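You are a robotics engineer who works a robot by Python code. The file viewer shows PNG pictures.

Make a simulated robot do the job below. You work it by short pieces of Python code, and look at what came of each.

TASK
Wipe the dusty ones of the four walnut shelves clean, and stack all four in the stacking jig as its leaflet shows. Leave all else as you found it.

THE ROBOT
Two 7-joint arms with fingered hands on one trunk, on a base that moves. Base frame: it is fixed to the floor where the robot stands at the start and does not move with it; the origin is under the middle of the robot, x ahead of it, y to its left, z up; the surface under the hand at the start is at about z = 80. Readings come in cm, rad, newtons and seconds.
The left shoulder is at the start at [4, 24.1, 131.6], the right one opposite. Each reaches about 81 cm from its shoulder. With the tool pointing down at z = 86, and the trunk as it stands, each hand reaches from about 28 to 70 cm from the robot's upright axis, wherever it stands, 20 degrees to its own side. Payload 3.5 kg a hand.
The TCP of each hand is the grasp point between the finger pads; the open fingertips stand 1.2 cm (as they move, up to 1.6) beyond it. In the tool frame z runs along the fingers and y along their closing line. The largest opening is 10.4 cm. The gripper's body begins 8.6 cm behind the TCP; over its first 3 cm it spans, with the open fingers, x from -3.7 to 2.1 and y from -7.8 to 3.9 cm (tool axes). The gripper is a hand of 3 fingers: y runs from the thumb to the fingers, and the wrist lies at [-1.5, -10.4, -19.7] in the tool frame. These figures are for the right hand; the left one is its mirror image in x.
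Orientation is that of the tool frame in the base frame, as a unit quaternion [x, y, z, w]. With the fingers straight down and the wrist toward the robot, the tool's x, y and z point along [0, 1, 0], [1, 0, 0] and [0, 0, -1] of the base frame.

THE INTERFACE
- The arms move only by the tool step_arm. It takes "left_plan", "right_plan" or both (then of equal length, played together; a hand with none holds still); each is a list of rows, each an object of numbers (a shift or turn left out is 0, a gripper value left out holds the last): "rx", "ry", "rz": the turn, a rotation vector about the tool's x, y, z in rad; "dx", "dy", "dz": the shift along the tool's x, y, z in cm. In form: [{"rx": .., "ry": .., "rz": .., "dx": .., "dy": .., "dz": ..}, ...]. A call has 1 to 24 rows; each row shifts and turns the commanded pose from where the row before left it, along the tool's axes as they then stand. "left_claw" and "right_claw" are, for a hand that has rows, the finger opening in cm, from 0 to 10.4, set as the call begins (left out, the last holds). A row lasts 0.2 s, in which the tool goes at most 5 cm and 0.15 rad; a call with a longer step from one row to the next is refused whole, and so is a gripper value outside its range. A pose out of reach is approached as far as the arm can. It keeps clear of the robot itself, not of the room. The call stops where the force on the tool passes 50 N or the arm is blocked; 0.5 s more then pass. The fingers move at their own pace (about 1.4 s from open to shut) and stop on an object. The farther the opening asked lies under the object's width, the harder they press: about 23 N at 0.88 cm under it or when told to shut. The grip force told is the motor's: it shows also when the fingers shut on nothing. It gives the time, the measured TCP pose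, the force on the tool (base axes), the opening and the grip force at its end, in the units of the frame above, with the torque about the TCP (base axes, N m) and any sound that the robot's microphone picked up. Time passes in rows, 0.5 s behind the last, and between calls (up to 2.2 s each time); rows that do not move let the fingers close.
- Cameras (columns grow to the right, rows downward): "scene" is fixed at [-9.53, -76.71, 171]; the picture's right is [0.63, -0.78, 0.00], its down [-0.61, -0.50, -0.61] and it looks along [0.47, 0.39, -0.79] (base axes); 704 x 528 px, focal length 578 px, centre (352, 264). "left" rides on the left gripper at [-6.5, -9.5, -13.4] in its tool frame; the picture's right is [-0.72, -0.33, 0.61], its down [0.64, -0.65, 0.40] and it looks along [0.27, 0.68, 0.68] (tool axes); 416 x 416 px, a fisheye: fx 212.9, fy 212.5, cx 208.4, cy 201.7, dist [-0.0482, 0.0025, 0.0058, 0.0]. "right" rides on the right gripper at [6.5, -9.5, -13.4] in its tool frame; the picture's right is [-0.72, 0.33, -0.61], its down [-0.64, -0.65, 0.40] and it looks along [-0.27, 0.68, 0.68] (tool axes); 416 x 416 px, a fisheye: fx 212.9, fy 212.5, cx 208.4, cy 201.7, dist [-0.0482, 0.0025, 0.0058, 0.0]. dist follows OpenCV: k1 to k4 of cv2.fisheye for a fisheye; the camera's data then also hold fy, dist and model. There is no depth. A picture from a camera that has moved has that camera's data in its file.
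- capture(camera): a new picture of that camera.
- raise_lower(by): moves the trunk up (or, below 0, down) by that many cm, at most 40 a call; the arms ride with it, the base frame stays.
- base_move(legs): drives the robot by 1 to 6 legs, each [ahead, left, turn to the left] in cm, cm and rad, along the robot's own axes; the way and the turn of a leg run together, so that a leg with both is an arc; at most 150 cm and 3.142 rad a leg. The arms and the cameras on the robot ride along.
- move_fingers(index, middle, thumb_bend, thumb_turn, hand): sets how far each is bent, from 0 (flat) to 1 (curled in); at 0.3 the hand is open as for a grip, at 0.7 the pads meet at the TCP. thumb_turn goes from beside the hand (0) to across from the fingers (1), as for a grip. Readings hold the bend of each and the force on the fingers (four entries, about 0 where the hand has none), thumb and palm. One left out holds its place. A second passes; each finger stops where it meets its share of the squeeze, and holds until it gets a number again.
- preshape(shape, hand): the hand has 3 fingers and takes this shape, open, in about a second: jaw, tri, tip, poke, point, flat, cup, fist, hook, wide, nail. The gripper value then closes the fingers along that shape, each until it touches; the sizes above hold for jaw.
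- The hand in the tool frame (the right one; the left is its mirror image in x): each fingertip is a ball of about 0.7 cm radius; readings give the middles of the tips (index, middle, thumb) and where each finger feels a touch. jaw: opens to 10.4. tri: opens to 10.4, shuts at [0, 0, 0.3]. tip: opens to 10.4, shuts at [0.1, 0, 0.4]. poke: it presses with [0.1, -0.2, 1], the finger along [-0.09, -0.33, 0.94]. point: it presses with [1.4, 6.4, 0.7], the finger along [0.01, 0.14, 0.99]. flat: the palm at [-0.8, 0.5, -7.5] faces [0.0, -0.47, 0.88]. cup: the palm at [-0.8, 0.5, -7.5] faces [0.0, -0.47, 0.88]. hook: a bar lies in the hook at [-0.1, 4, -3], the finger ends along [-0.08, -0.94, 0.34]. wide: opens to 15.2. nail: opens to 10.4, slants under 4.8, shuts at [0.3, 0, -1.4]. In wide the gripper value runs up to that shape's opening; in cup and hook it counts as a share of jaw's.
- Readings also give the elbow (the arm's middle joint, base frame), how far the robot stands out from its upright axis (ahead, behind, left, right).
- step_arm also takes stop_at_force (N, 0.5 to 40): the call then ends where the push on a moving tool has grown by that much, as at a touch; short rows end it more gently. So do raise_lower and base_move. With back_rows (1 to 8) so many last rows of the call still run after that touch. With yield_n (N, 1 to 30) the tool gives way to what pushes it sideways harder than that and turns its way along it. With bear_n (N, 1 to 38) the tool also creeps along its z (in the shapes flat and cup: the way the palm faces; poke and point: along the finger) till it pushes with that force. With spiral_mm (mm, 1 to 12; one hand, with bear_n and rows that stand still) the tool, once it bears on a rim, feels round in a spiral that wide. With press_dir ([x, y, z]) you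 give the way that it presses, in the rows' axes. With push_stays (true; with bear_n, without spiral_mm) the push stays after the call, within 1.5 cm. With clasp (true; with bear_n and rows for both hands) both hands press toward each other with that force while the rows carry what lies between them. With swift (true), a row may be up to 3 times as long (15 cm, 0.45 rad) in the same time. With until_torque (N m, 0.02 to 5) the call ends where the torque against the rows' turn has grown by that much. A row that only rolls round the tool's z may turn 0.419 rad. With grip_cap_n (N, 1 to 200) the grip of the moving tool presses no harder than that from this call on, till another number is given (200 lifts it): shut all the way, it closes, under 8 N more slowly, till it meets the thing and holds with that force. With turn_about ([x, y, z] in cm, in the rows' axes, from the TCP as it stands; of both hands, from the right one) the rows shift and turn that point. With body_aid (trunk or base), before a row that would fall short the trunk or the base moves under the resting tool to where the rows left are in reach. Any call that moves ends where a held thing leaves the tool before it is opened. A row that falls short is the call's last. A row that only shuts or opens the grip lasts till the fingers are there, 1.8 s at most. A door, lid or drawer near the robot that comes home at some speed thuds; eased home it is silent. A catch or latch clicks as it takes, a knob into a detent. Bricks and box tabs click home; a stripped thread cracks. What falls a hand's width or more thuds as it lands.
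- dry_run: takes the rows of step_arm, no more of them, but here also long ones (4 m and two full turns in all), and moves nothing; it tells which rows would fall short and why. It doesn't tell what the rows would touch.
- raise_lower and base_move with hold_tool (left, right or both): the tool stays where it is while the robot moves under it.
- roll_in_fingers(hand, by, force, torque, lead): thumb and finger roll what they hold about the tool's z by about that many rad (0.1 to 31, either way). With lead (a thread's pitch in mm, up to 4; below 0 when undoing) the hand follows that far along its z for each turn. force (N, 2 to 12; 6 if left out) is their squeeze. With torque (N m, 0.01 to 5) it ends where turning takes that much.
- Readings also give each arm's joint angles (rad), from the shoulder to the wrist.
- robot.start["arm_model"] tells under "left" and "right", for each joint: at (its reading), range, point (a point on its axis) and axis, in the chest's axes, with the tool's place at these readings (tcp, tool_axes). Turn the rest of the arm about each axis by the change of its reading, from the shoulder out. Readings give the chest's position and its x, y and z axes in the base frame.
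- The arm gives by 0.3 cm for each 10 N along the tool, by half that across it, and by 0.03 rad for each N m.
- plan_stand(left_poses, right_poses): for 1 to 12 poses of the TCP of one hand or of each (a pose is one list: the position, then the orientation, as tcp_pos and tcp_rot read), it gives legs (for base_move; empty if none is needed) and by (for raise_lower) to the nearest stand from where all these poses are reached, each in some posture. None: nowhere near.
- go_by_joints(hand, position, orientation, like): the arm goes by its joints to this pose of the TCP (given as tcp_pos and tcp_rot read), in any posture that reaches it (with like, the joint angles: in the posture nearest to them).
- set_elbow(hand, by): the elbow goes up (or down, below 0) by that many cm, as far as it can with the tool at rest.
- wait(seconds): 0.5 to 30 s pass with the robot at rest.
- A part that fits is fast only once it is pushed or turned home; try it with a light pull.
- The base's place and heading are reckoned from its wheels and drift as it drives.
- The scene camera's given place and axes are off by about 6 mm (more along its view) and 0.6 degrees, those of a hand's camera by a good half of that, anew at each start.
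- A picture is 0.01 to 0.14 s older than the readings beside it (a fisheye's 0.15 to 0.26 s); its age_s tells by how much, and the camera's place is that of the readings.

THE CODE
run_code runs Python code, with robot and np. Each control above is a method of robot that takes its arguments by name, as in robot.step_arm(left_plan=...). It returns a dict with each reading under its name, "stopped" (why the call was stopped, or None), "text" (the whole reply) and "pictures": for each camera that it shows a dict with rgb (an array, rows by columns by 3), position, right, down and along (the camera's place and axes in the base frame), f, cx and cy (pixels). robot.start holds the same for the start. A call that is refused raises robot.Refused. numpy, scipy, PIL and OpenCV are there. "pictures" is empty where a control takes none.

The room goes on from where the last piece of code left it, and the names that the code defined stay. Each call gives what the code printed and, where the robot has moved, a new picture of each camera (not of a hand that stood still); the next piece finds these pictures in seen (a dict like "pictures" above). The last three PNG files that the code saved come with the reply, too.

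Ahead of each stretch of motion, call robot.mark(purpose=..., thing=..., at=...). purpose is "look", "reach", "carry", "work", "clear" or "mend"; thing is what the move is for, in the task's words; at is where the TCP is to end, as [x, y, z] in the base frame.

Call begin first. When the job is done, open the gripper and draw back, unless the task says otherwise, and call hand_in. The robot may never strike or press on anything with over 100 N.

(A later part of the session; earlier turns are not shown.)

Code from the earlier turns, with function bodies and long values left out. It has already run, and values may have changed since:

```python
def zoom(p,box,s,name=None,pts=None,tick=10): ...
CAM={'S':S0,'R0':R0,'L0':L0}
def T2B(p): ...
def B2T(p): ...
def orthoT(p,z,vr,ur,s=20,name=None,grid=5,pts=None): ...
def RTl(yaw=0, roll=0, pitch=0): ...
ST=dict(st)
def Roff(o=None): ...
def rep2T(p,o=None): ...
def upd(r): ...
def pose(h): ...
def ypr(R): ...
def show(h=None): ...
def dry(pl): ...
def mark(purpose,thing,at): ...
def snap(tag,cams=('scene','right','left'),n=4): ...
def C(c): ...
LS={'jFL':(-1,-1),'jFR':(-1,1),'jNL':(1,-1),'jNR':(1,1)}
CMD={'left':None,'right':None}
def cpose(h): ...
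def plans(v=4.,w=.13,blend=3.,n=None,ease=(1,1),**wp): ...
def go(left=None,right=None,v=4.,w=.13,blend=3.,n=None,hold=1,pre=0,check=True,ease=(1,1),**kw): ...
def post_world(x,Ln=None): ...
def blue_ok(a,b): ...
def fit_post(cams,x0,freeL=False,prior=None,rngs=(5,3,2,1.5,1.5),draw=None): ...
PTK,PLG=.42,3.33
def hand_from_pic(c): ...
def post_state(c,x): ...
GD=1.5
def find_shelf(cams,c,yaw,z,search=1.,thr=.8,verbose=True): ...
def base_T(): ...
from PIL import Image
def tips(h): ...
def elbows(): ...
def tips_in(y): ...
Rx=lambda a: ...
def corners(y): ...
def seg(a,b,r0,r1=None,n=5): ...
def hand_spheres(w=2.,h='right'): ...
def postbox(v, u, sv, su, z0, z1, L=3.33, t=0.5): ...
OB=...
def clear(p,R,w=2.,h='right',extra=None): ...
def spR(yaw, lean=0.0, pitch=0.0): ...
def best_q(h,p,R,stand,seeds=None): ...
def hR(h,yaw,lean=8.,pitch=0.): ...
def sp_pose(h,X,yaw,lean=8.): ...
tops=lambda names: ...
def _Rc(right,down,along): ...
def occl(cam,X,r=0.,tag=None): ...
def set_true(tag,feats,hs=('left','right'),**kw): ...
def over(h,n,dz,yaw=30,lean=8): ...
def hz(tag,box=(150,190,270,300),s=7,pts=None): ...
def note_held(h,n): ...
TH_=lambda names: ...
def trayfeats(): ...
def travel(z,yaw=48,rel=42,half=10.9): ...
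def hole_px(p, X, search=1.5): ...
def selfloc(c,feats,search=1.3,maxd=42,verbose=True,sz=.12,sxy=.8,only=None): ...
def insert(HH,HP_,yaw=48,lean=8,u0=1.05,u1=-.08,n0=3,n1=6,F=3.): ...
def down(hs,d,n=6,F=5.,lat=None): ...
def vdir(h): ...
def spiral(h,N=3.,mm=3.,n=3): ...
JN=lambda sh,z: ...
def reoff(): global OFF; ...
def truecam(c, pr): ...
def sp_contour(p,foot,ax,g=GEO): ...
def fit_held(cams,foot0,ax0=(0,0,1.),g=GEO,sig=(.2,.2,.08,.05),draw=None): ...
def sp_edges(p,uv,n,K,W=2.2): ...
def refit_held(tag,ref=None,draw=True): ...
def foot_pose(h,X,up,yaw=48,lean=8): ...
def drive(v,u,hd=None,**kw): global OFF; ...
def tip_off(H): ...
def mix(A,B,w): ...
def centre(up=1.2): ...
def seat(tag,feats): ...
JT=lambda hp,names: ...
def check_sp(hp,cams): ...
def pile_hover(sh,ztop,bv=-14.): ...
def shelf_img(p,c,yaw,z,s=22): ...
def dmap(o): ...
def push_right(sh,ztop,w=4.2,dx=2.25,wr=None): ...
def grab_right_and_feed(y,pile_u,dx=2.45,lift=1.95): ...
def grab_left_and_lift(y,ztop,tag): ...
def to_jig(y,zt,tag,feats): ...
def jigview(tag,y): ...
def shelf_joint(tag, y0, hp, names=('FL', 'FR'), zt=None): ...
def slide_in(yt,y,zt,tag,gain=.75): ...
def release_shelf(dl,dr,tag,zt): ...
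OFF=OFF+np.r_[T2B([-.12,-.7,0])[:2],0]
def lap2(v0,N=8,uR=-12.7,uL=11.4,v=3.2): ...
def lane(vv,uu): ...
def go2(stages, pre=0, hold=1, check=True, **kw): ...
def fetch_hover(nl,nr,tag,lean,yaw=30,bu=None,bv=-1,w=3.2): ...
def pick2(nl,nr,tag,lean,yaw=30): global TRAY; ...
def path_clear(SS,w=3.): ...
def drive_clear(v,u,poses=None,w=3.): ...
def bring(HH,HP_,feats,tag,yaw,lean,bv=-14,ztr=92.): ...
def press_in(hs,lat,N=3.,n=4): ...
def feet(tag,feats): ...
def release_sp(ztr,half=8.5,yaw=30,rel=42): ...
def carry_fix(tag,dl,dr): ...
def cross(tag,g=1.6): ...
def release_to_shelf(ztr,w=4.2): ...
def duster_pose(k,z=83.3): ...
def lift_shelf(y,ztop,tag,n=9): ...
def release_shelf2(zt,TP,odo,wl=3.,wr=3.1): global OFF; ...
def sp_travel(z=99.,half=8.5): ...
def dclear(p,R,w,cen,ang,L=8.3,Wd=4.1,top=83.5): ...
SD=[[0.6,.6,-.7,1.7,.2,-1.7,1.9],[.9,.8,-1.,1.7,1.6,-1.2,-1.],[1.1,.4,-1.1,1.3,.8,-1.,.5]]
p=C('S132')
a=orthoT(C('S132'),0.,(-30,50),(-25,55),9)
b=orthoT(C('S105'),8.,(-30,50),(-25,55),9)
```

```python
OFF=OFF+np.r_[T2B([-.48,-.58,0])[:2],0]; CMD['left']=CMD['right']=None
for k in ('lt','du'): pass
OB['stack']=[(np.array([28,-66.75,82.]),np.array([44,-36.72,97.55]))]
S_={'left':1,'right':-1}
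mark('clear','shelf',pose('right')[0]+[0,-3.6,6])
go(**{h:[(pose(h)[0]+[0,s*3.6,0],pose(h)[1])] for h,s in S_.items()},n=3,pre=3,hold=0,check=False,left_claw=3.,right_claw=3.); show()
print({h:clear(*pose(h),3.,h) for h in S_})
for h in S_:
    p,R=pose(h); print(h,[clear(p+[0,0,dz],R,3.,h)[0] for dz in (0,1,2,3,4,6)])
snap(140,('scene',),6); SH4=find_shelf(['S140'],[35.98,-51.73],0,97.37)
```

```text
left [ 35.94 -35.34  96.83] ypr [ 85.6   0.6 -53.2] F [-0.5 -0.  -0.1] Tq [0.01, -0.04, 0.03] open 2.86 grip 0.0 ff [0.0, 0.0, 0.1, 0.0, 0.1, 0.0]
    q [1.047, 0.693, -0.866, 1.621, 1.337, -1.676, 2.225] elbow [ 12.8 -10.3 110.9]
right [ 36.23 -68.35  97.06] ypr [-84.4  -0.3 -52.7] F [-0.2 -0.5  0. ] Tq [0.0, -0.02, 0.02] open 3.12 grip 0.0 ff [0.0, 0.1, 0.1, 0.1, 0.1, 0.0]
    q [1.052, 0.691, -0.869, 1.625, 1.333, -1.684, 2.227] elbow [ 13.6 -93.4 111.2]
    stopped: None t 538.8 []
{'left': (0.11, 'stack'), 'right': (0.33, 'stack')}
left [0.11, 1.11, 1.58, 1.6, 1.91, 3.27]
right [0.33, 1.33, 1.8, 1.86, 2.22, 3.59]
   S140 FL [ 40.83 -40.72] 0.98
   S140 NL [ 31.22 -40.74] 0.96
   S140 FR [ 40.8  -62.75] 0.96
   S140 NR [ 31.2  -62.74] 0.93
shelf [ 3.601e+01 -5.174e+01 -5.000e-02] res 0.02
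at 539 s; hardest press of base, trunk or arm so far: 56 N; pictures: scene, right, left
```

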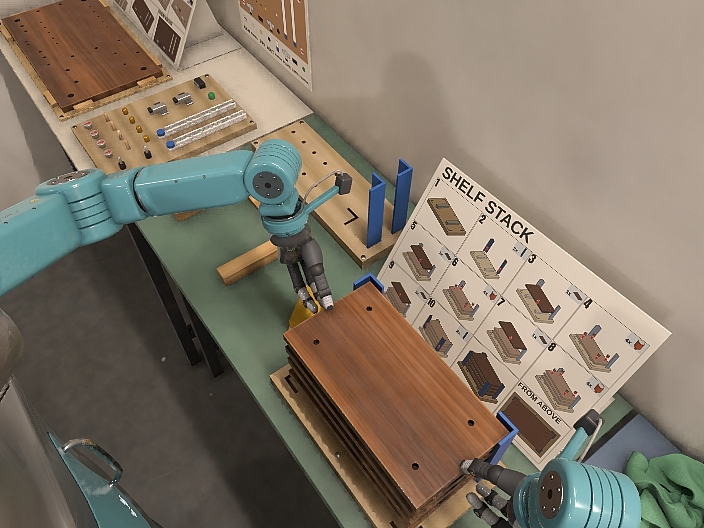

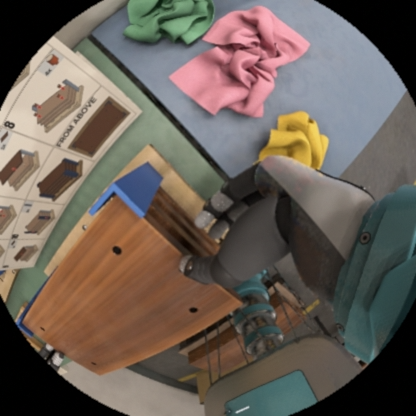

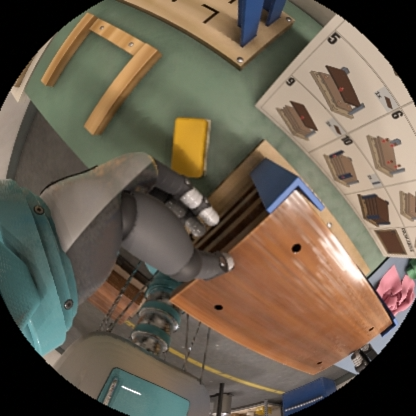

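```python
mark('clear','shelf',pose('right')[0]+[0,0,6])
upd(robot.raise_lower(by=6)); CMD['left']=CMD['right']=None; show(); b,_=base_T(); print(b)
TP={'left':(np.array([b[0]+45,b[1]+23,100.]),hR('left',30,0)),'right':(np.array([b[0]+46,b[1]-25,103.]),RTl(-55))}
W={h:[TP[h]] for h in TP}; pl,SS=plans(4,.14,3,None,(1,1),**W)
assert path_clear(SS,2.6)>1.5 and drive_clear(-4,13,TP,2.6)>2
PC=np.array([58.37,-22.24,80.85,0,0,0]); PD=np.array([64.55,-22.24,80.85,0,0,0])
mark('reach','front post',[56.87,-22.44,97.8])
go(**W,v=4,w=.14,hold=0,right_claw=2.4,left_claw=2.4); elbows(); drive(-4,13,0); show()
HC=(np.array([56.87,-22.44,101.]),RTl(-90))
pl,SS=plans(3.5,.12,3,None,(1,1),right=[HC]); print(path_clear(SS,2.4)); print(dry(pl)); print(GD)
```

```text
left [ 36.11 -35.49 102.67] ypr [ 85.6   0.3 -53. ] F [-0.4 -0.   0.3] Tq [0.01, 0.04, 0.0] open 2.86 grip 0.0 ff [0.1, 0.0, 0.1, 0.0, 0.0, 0.1]
    q [0.904, 0.546, -0.63, 1.553, 1.152, -1.831, 2.136] elbow [ 11.5 -14.1 114. ]
right [ 36.28 -68.48 102.97] ypr [-84.4  -0.3 -52.6] F [-0.4  0.3  0.1] Tq [0.03, 0.01, -0.02] open 3.12 grip 0.0 ff [0.0, 0.0, 0.0, 0.0, 0.0, 0.0]
    q [0.909, 0.546, -0.634, 1.555, 1.154, -1.84, 2.135] elbow [ 12.5 -90.2 114.1]
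    stopped: None t 540.0 []
[-13.78212205 -52.06302692]
left min clearance (3.17, 'stack') row 0 [ 36.  -35.3 102.6]
right min clearance (3.83, 'stack') row 0 [ 36.2 -68.7 103. ]
hand-hand 28.94
left min clearance (5.62, 'stack') row 0 [ 31.2 -29.1 100. ]
right min clearance (3.4, 'FL') row 19 [ 38.6 -34.4 103. ]
hand-hand 31.67
elbows rel. base [array([ 17.,  49., 118.]), array([ 27., -43., 126.])] ['hardest press of base, trunk or arm so far: 56 N']
base (array([-3.77449283, 14.23982639]), np.float64(0.21981002989004977)) None t 548.2
left [ 41.14  36.19 100.18] ypr [-30.   -0.2  -0.2] F [-0.7 -0.1 -0.4] Tq [0.01, -0.01, 0.03] open 2.3 grip 0.0 ff [0.0, 0.0, 0.1, 0.1, 0.2, 0.0]
    q [0.773, 1.051, -0.881, 2.082, 0.955, -1.072, 0.389] elbow [ 12.7  61.9 118.2]
right [ 41.92 -11.91 103.04] ypr [-55.3   0.1  -0.1] F [-0.5 -0.5  0.5] Tq [-0.03, 0.01, 0.0] open 2.22 grip 0.0 ff [0.0, 0.1, 0.0, 0.1, 0.1, 0.1]
    q [1.466, 0.773, -1.614, 2.039, 0.871, -1.874, 2.185] elbow [ 24.2 -30.1 125.8]
    stopped: None t 548.2 []
right min clearance (1.68, 'C') row 5 [ 54.5 -20.7 101.3]
1.68
every row is in reach
right fingertips at the last pose, as now bent (base frame): [[50.8, -34.6, 100.6], [49.2, -34.2, 100.6], [51.2, -30.7, 100.7]]
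1.5
at 548 s; hardest press of base, trunk or arm so far: 56 N; pictures: scene, right, left
```

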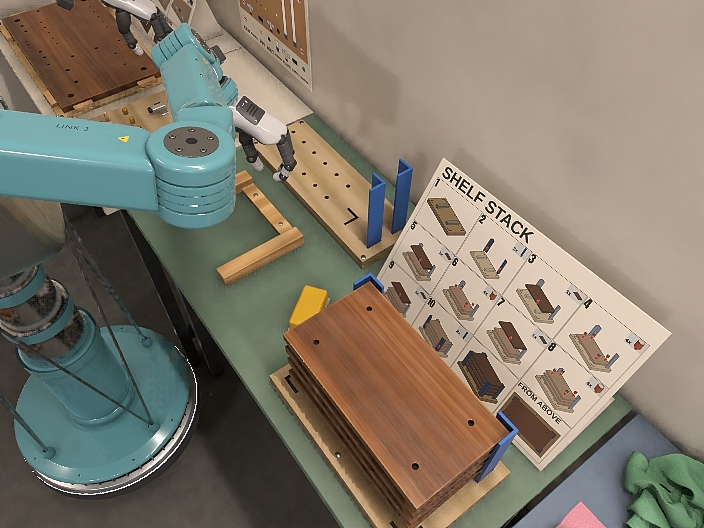

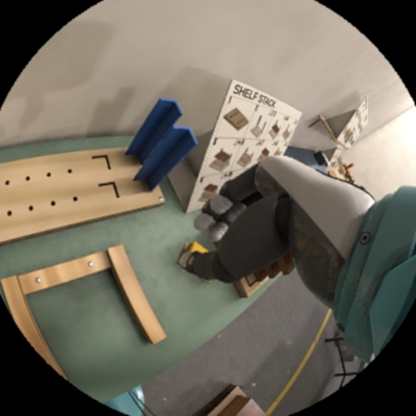

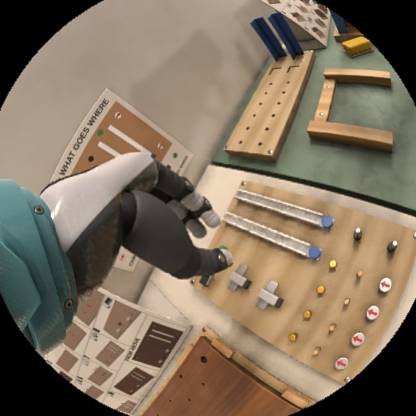

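```python
import inspect
snap(141,('scene','left','right'),4)
Image.fromarray(CAM['S141']['rgb'].astype(np.uint8)).resize((1408,1056),Image.LANCZOS).save('s.png')
Image.fromarray(np.hstack([CAM['L141']['rgb'],CAM['R141']['rgb']]).astype(np.uint8)).resize((1664,832),Image.LANCZOS).save('h.png')
print(pose('right'),pose('left'),base_T(),CMD)
```

```text
(array([ 41.92289878, -11.91233893, 103.04      ]), array([[ 8.22053628e-01,  5.69409213e-01,  9.90194966e-04],
       [ 5.69405336e-01, -8.22052639e-01,  2.65005722e-03],
       [ 2.32295938e-03, -1.61466686e-03, -9.99995998e-01]])) (array([ 41.13625727,  36.18649781, 100.18      ]), array([[ 5.00603324e-01,  8.65665638e-01, -4.39481942e-03],
       [ 8.65671902e-01, -5.00611111e-01, -8.20250230e-04],
       [-2.91015787e-03, -3.39385169e-03, -9.99990006e-01]])) (array([-3.77449283, 13.19881796]), np.float64(0.21981002989004977)) {'left': None, 'right': None}
at 548 s; hardest press of base, trunk or arm so far: 56 N; pictures: s.png, h.png
```

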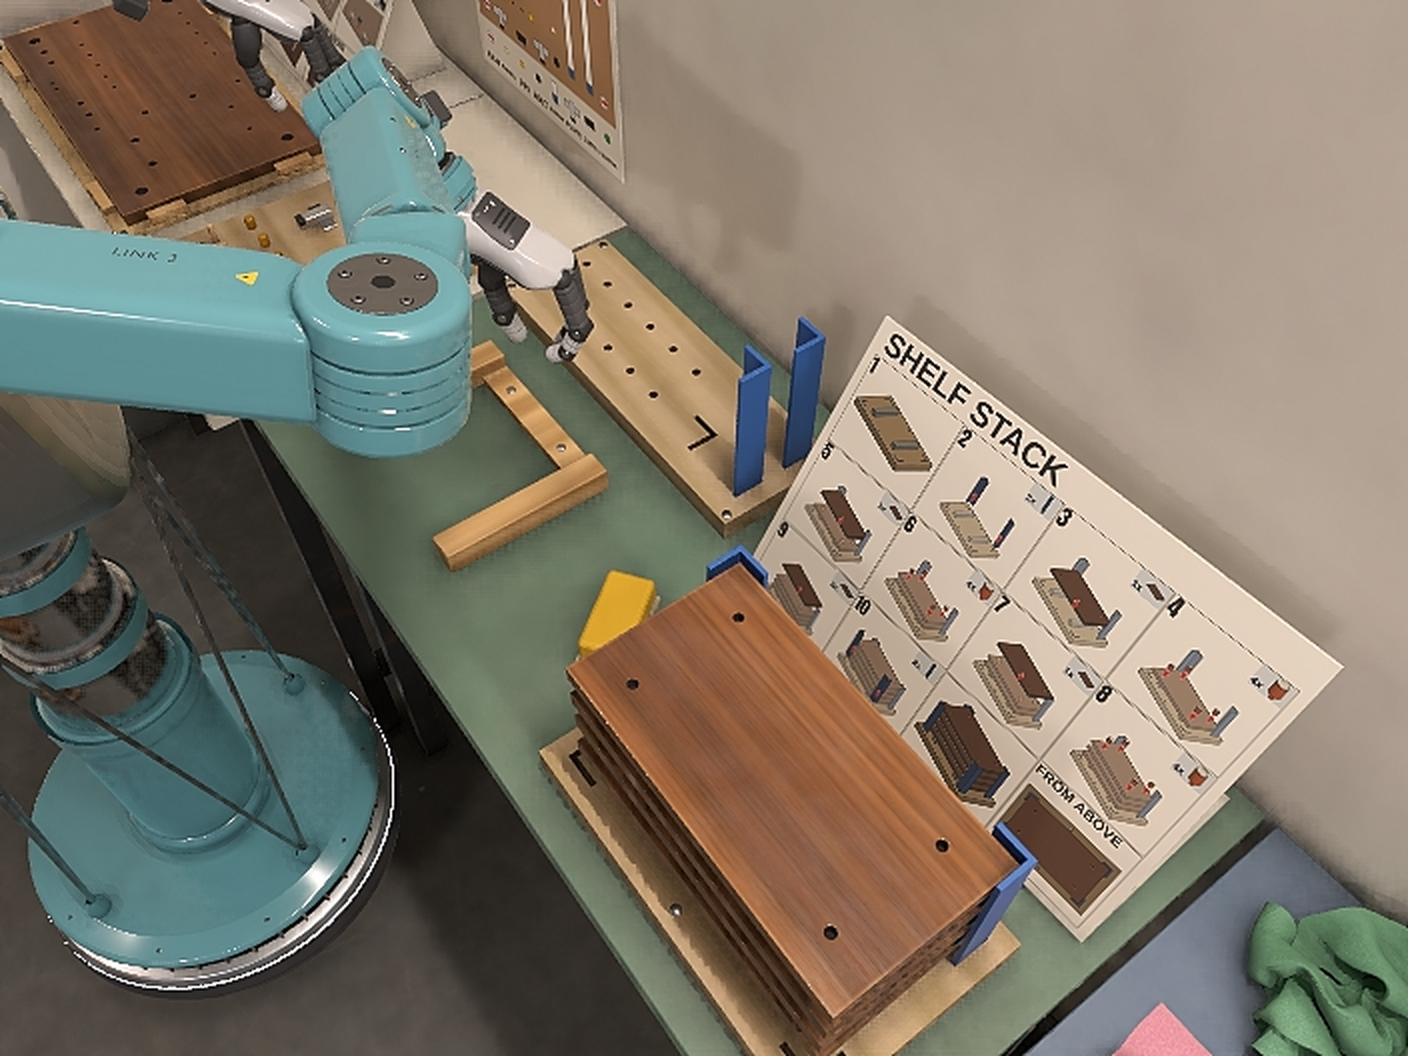

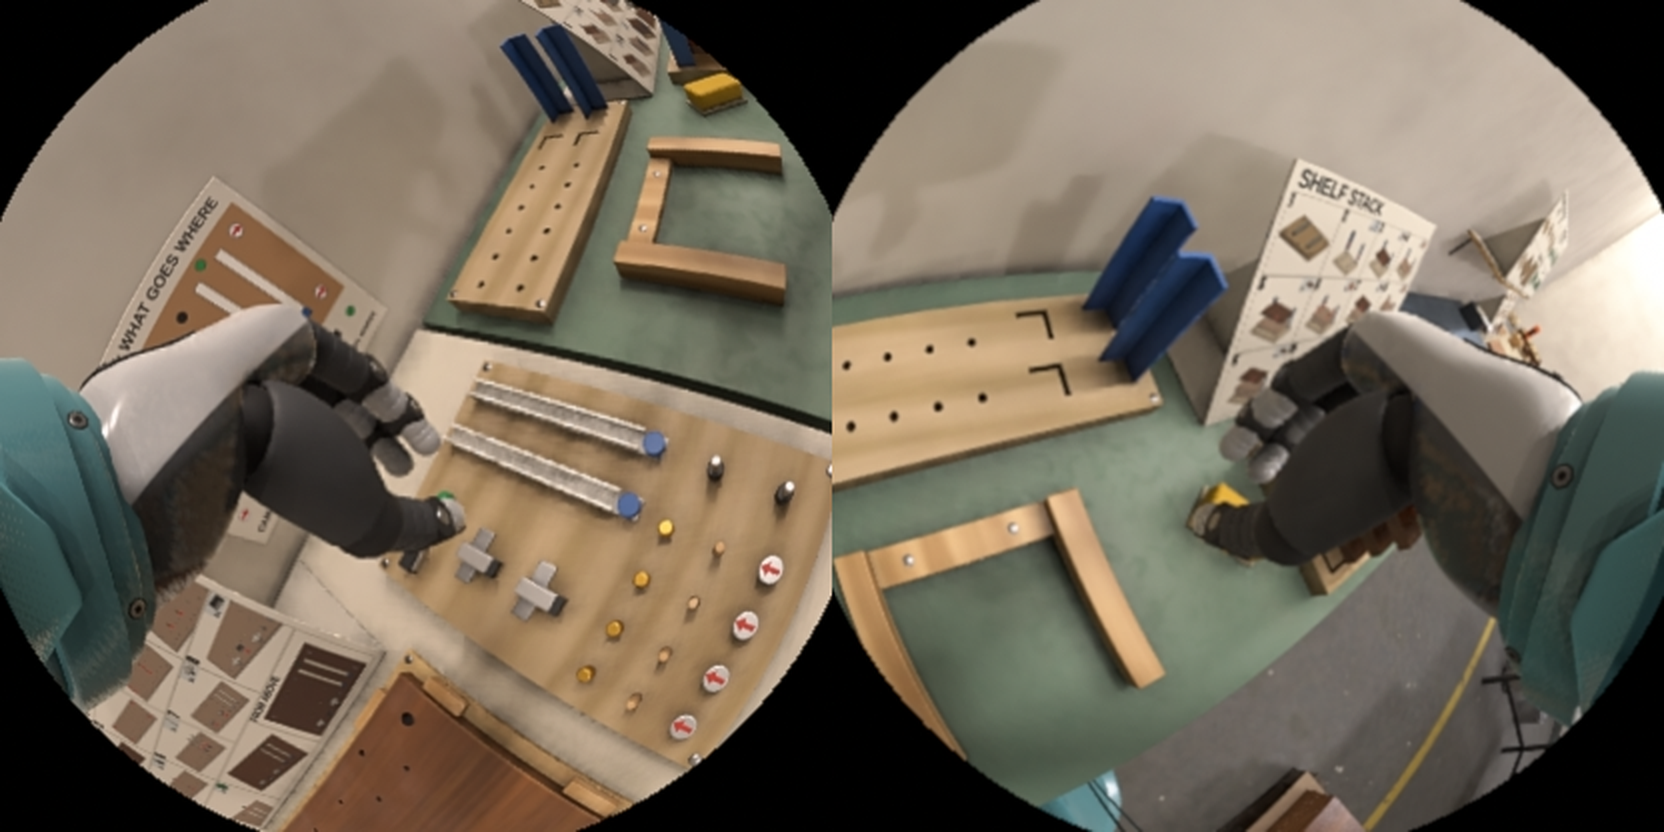

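```python
print(trayfeats()[:3])
set_true(141,trayfeats(),maxd=60,search=1.6)
print(pose('right')[0],pose('left')[0])
pR=truecam('R141',CMD['right']); pL=truecam('L141',CMD['left'])
xC=fit_post([C('S141')],np.array(PC,float),draw='fit.png')
xD=fit_post([C('S141')],np.array(PD,float))
print(PC,PD,PTK,PLG)
```

```text
[('hN0', array([56.73013296, 15.00357272, 82.63      ]), 'hole'), ('hN1', array([56.71090053, 10.72059825, 82.63      ]), 'hole'), ('hN2', array([56.7164164 ,  6.44021857, 82.63      ]), 'hole')]
L141 ['hN0', 'hN1', 'hN2', 'hN3', 'hN4', 'hN5', 'hF1', 'hF2', 'hF3', 'hF4', 'hF0'] shift [ 0.18  0.37 -0.01] turn [ 0.11  0.02 -0.3 ] res px [0.2 0.  0.1 0.  0.1 0.  0.1 0.1 0.1 0.1 0.1]
    left [ 41.4   36.59 100.36] [-30.4  -0.   -0.2]
R141 ['hN3', 'hN4', 'hN5', 'hF3', 'hF4', 'hF5'] shift [-0.07  0.32 -0.07] turn [ 0.01  0.05 -0.23] res px [0.2 0.  0.1 0.2 0.1 0.2]
    right [ 41.89 -11.57 103.03] [-55.4   0.1  -0. ]
[ 41.92289878 -11.91233893 103.04      ] [ 41.13625727  36.18649781 100.18      ]
post [ 60.37 -19.82  78.95] tilt v,u,yaw [ 2.76 -2.47 -0.28] L 17.65 bias [-0.22] n [76] med 0.49 sd [1.03 1.19 1.89] [0.8  0.69 0.37]
post [ 65.74 -20.9   80.7 ] tilt v,u,yaw [ 5.17 -5.09 -0.45] L 17.65 bias [-0.06] n [72] med 0.58 sd [0.88 0.91 1.45] [0.58 0.58 0.39]
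[ 58.37 -22.24  80.85   0.     0.     0.  ] [ 64.55 -22.24  80.85   0.     0.     0.  ] 0.42 3.33
at 548 s; hardest press of base, trunk or arm so far: 56 N; pictures: fit.png
```

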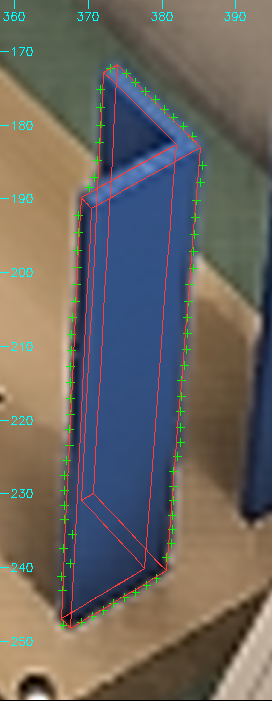

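```python
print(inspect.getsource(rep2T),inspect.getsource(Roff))
tr={h:CMD[h] for h in ('left','right')}
OFF=OFF+np.array([0,0,np.radians(-.26)])
reoff()
for h in tr: print(h,(tr[h][0]-pose(h)[0]).round(2),(ypr(tr[h][1])-ypr(pose(h)[1])).round(2))
print(base_T())
def tray_prior(P0):
    def f(y):
        Rm=post_world(y)[2]; q=y[:3]+Rm[:,2]*1.0
        return [(y[2]-P0[2])/.05,(q[0]-P0[0])/.15,(q[1]-P0[1])/.15,y[3]/.03,y[4]/.03]
    return f
xC=fit_post([pR,pL],np.array(PC,float),prior=tray_prior(PC),rngs=(2.5,2,1.5),draw='fit.png')
xD=fit_post([pR,pL],np.array(PD,float),prior=tray_prior(PD),rngs=(2.5,2,1.5))
print(post_world(xC)[1].round(2))
CMD['left']=None; CMD['right']=None
pl,SS=plans(3.5,.12,right=[HC]); print(dry(pl)); path_clear(SS,2.4)
```

```text
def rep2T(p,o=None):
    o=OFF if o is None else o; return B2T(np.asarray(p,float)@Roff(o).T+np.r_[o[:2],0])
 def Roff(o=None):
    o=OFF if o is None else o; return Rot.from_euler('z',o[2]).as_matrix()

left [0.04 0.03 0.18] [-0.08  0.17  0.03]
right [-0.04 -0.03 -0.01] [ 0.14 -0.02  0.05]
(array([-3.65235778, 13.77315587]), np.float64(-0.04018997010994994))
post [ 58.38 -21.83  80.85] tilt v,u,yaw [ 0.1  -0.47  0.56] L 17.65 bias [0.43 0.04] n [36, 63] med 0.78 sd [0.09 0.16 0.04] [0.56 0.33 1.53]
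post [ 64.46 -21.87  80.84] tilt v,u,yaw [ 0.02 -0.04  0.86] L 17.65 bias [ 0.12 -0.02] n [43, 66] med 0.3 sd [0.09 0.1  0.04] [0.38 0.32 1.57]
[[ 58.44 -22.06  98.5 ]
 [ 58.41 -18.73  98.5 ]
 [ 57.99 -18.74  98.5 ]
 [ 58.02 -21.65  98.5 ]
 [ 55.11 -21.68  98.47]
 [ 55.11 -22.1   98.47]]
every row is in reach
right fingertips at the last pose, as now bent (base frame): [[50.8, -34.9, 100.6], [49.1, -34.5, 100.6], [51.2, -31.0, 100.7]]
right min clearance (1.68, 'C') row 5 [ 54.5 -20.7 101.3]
at 548 s; hardest press of base, trunk or arm so far: 56 N; pictures: scene, fit.png
```

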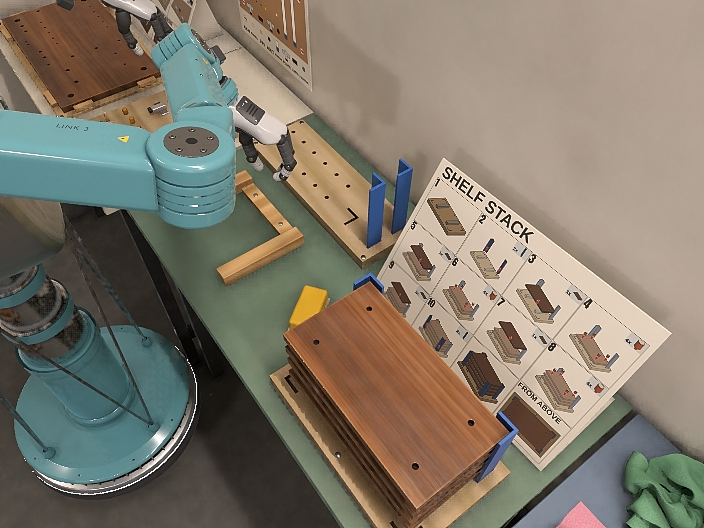

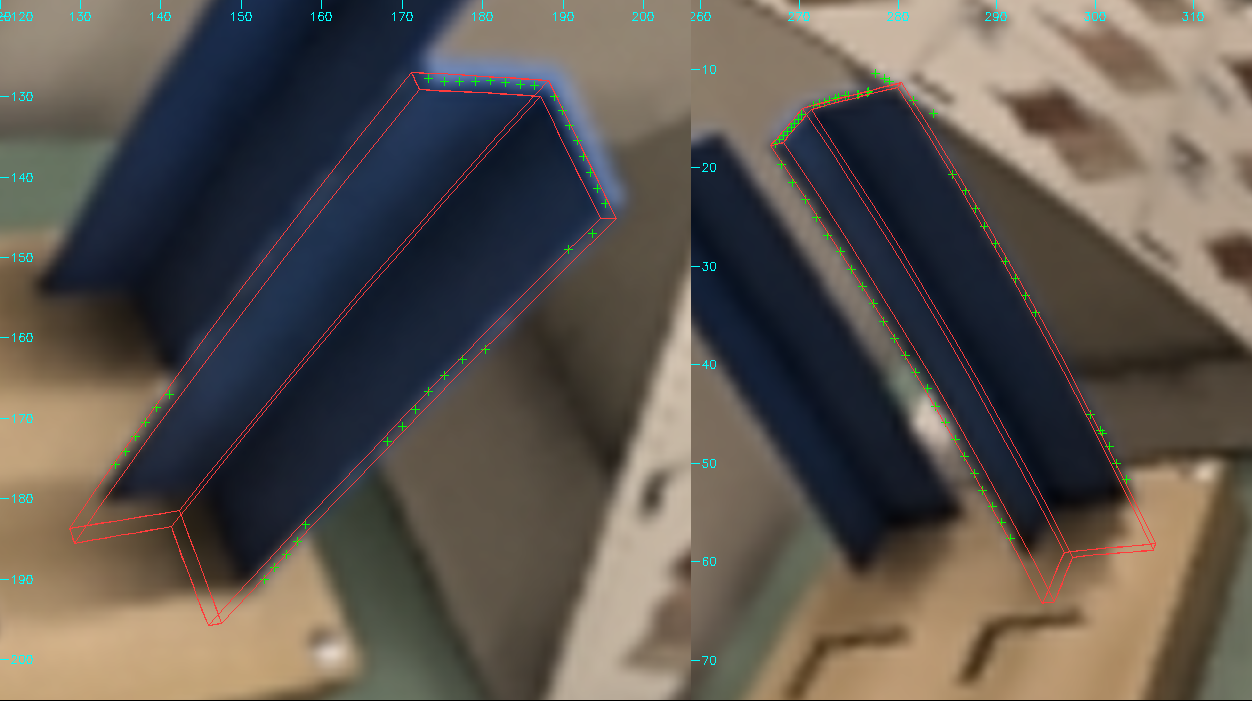

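```python
HC=(np.array([56.87,-22.35,100.8]),RTl(-90))
mark('reach','front post',(56.87,-22.35,97.8))
r=go(right=[HC],v=3.5,w=.12,hold=2,right_claw=2.4); show('right')
snap(142,n=6)
set_true(142,trayfeats(),hs=('right',),maxd=60,search=1.)
zoom(C('R142'),(60,100,300,340),4,'a.png')
```

```text
right [ 57.05 -22.51 100.86] ypr [-90.   -0.3   0. ] F [-0.1 -0.3 -0.7] Tq [0.01, -0.01, 0.02] open 2.22 grip 0.1 ff [0.0, 0.0, 0.0, 0.0, 0.0, 0.0]
    q [1.464, 0.415, -1.56, 0.812, 0.906, -1.686, 1.977] elbow [ 29.1 -20.3 124.8]
    stopped: None t 550.9 []
R142 ['hN5'] shift [-0.28  0.16  0.  ] turn [0.   0.   0.01] res px [0.]
    right [ 56.72 -22.21 100.65] [-89.9  -0.2   0. ]
at 551 s; hardest press of base, trunk or arm so far: 56 N; pictures: scene, right, a.png
```

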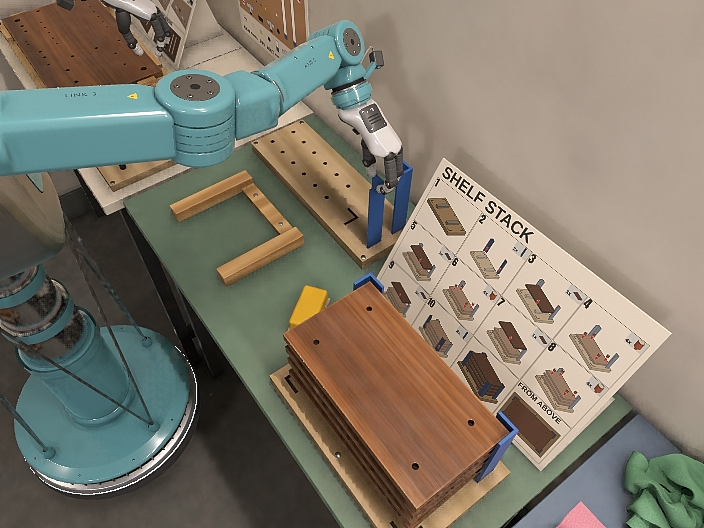

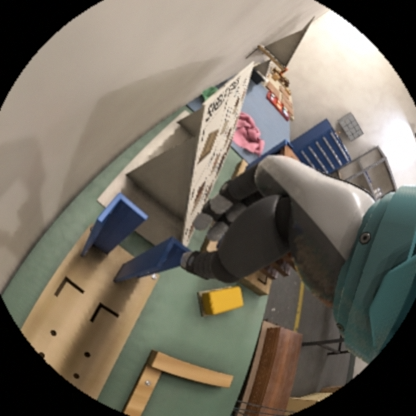

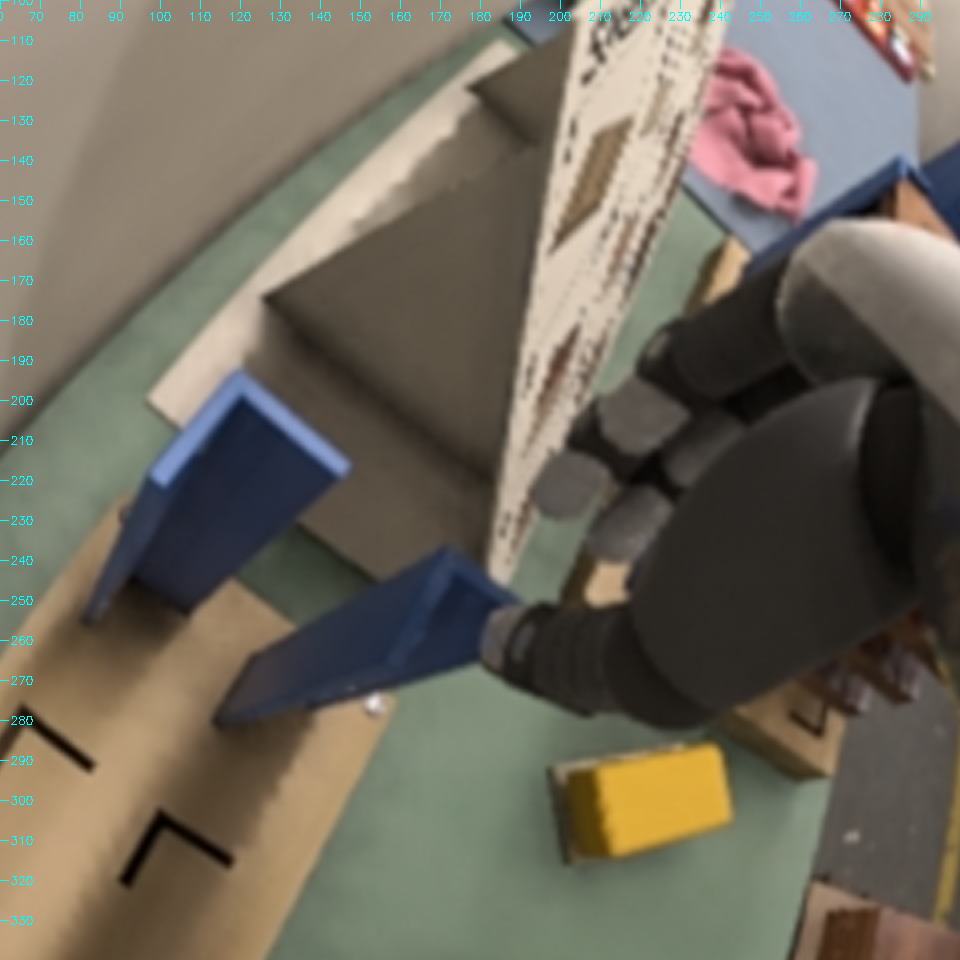

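```python
p=C('R142'); print(hand_from_pic('R142')[0].round(2),pose('right')[0].round(2),cpose('right')[0].round(2))
def loose_prior(P0,dz=0):
    return lambda y:[(y[2]-P0[2]-dz)/.15,y[3]/.02,y[4]/.02]
blue_ok0=blue_ok
def blue_ok(a,b):
    ib=lambda c:c[2]>c[0]*1.25 and c[2]>c[1]*1.1
    return (ib(a) or (a.max()<70 and a[2]>=a[0])) and not ib(b) and b.max()>55
xD=fit_post([p],np.array(PD,float)+[.25,-.15,0,0,0,0],prior=loose_prior(PD),rngs=(4,3,2,1.5),draw='o1.png')
xC=fit_post([p],np.array(PC,float)+[.25,-.15,0,0,0,0],prior=loose_prior(PC),rngs=(4,3,2,1.5),draw='fit.png')
print(post_world(xC)[1].round(2)); print(post_world(xD)[1].round(2))
```

```text
[ 56.99 -22.37 100.65] [ 57.05 -22.51 100.86] [ 56.72 -22.21 100.65]
post [ 64.91 -22.21  80.82] tilt v,u,yaw [-0.13 -0.19  1.16] L 17.65 bias [-0.31] n [55] med 0.3 sd [0.02 0.16 0.14] [0.4  0.07 0.49]
post [ 58.69 -22.26  80.9 ] tilt v,u,yaw [-0.28 -0.08  0.1 ] L 17.65 bias [-0.15] n [46] med 0.21 sd [0.13 0.2  0.16] [0.57 0.37 0.22]
[[ 58.88 -22.38  98.55]
 [ 58.87 -19.05  98.54]
 [ 58.45 -19.05  98.53]
 [ 58.46 -21.96  98.55]
 [ 55.55 -21.97  98.55]
 [ 55.55 -22.39  98.55]]
[[ 65.06 -22.37  98.47]
 [ 65.   -19.04  98.46]
 [ 64.58 -19.05  98.46]
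 [ 64.63 -21.96  98.46]
 [ 61.73 -22.02  98.46]
 [ 61.73 -22.44  98.46]]
at 551 s; hardest press of base, trunk or arm so far: 56 N; pictures: o1.png, fit.png
```

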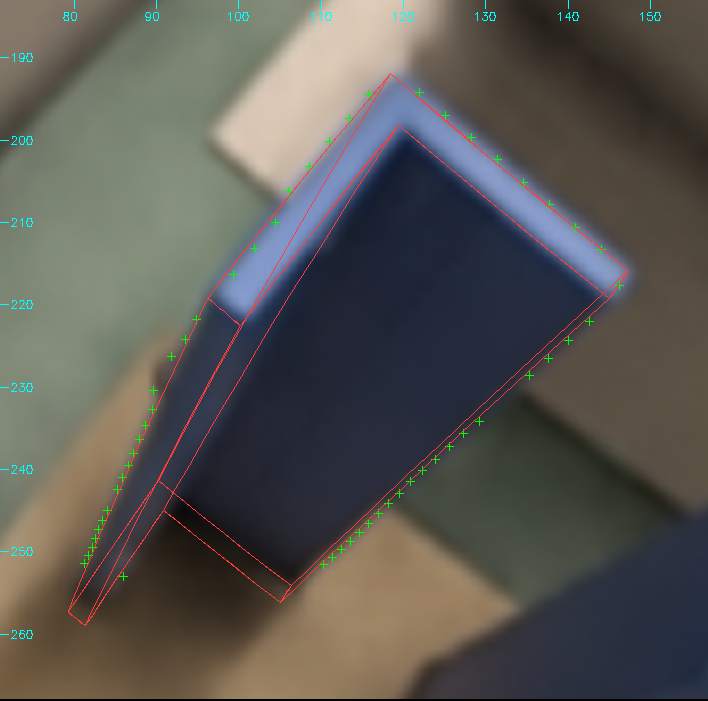

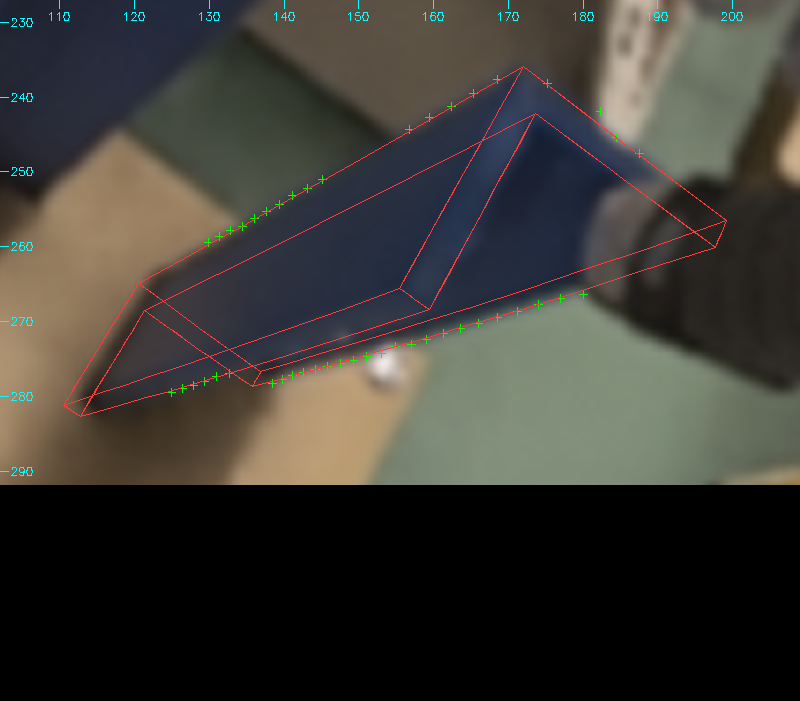

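```python
CMD['right']=None
p0,R0=pose('right')
tg=(p0+np.array([.18,0,-2.85]),R0)
print(dry(plans(1.2,.1,right=[tg])[0]))
r=go(right=[tg],n=4,hold=1); show('right')
snap(143,('right',),4)
p=C('R143'); print(hand_from_pic('R143')[0].round(2))
xC=fit_post([p],xC,prior=loose_prior(PC),rngs=(3,2,1.5),draw='fit.png'); print(post_world(xC)[1].round(2))
zoom(p,(120,170,260,310),6,'a.png')
```

```text
every row is in reach
right fingertips at the last pose, as now bent (base frame): [[51.0, -34.9, 97.5], [49.4, -34.5, 97.5], [51.4, -30.9, 97.6]]
right [ 57.18 -22.64  98.  ] ypr [-90.   -0.3   0. ] F [ 0.6  0.4 -0.1] Tq [-0.01, 0.02, 0.0] open 2.22 grip 0.0 ff [0.0, 0.1, 0.2, 0.0, 0.1, 0.0]
    q [1.415, 0.372, -1.559, 0.717, 0.885, -1.62, 1.967] elbow [ 29.3 -18.6 123.6]
    stopped: None t 552.0 []
[ 57.25 -22.52  97.79]
post [ 58.94 -21.76  80.85] tilt v,u,yaw [ 0.83 -0.59  0.31] L 17.65 bias [0.3] n [41] med 0.2 sd [0.05 0.07 0.13] [0.2  0.15 0.23]
[[ 58.96 -22.23  98.49]
 [ 58.95 -18.9   98.54]
 [ 58.53 -18.9   98.54]
 [ 58.54 -21.81  98.49]
 [ 55.63 -21.82  98.46]
 [ 55.63 -22.24  98.46]]
at 552 s; hardest press of base, trunk or arm so far: 56 N; pictures: scene, right, fit.png, a.png
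```

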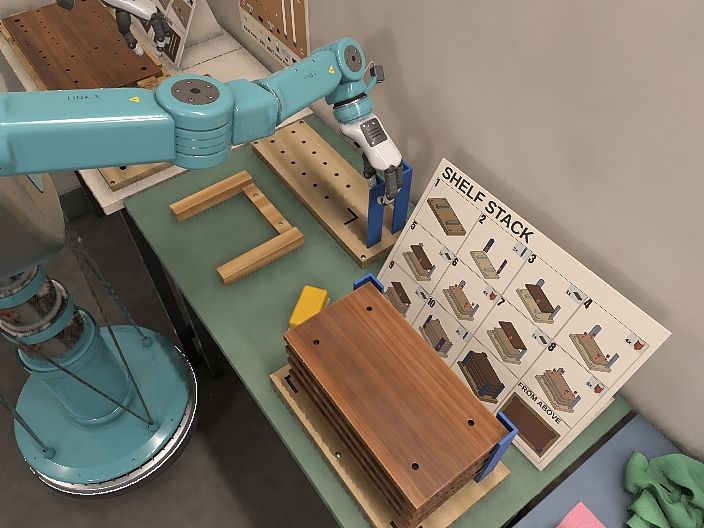

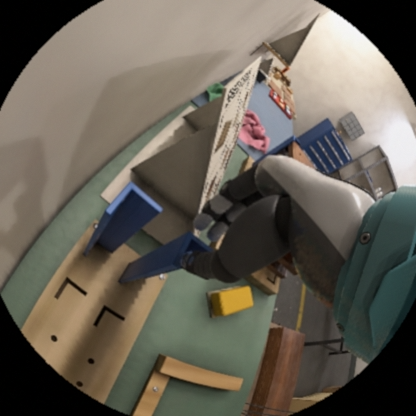

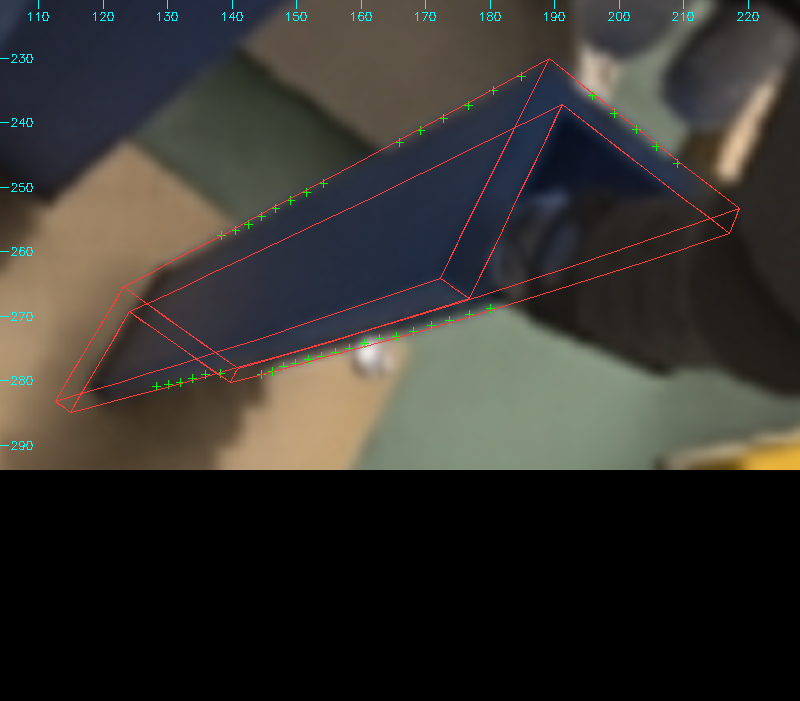

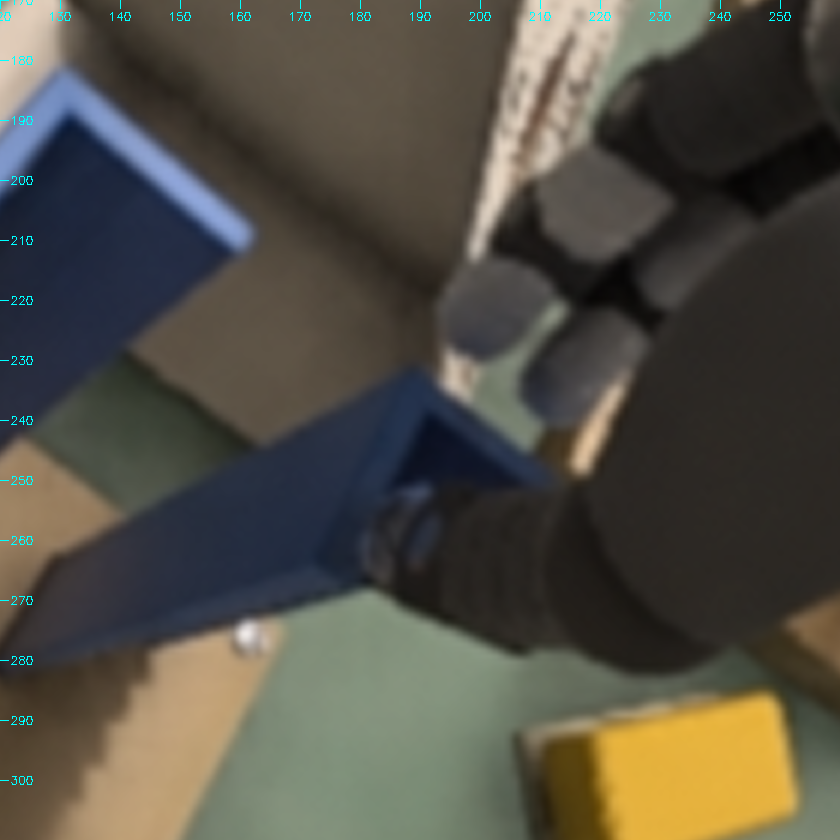

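```python
R0=pose('right')[1]; d=R0.T@np.array([0,.2,0])
r=upd(robot.step_arm(right_plan=[{'dx':float(d[0]),'dy':float(d[1]),'dz':float(d[2])}]+[{'dx':0.}]*5,right_claw=0,grip_cap_n=9)); CMD['right']=None; show('right')
print(ST['right_touch'],ST['right_fingertips'] if 'right_fingertips' in ST else [k for k in ST])
snap(144,('right',),6)
p=C('R144'); print(hand_from_pic('R144')[0].round(2))
xC=fit_post([p],xC,prior=loose_prior(PC),rngs=(3,2,1.5),draw='fit.png'); print(post_world(xC)[1].round(2)); post_state('R144',xC)
```

```text
right [ 57.1  -22.37  97.91] ypr [-90.   -0.3   0. ] F [ 0.2 -0.  -0.2] Tq [-0.01, 0.0, 0.02] open 0.0 grip 8.7 ff [6.1, 2.2, 0.0, 0.0, 8.0, 0.0]
    q [1.414, 0.367, -1.557, 0.714, 0.885, -1.621, 1.969] elbow [ 29.  -18.7 123.5]
    stopped: None t 553.5 ['right_touch: [[0.53, 0.07, 0.53], [-1.16, 0.04, 0.34], [0.02, -0.43, 0.27]]']
[[0.53, 0.07, 0.53], [-1.16, 0.04, 0.34], [0.02, -0.43, 0.27]] [[0.58, 0.57, 0.55], [-1.13, 0.7, 0.38], [0.0, -0.9, 0.33]]
[ 57.11 -22.28  97.9 ]
post [ 58.42 -22.22  80.93] tilt v,u,yaw [-0.36 -0.15  0.43] L 17.65 bias [-0.15] n [42] med 0.26 sd [0.17 0.24 0.18] [0.61 0.42 0.25]
[[ 58.59 -22.32  98.59]
 [ 58.56 -18.99  98.56]
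 [ 58.14 -18.99  98.56]
 [ 58.16 -21.9   98.58]
 [ 55.25 -21.92  98.57]
 [ 55.26 -22.34  98.58]]
   touches in post frame (v,u,below top): [[-0.74, -0.23, -1.21], [-2.43, -0.19, -1.01], [-1.24, 0.27, -0.95]]  foot in hand [ 1.41 -0.09 16.96] yaw in hand -90.4
at 554 s; hardest press of base, trunk or arm so far: 56 N; pictures: scene, right, fit.png
```

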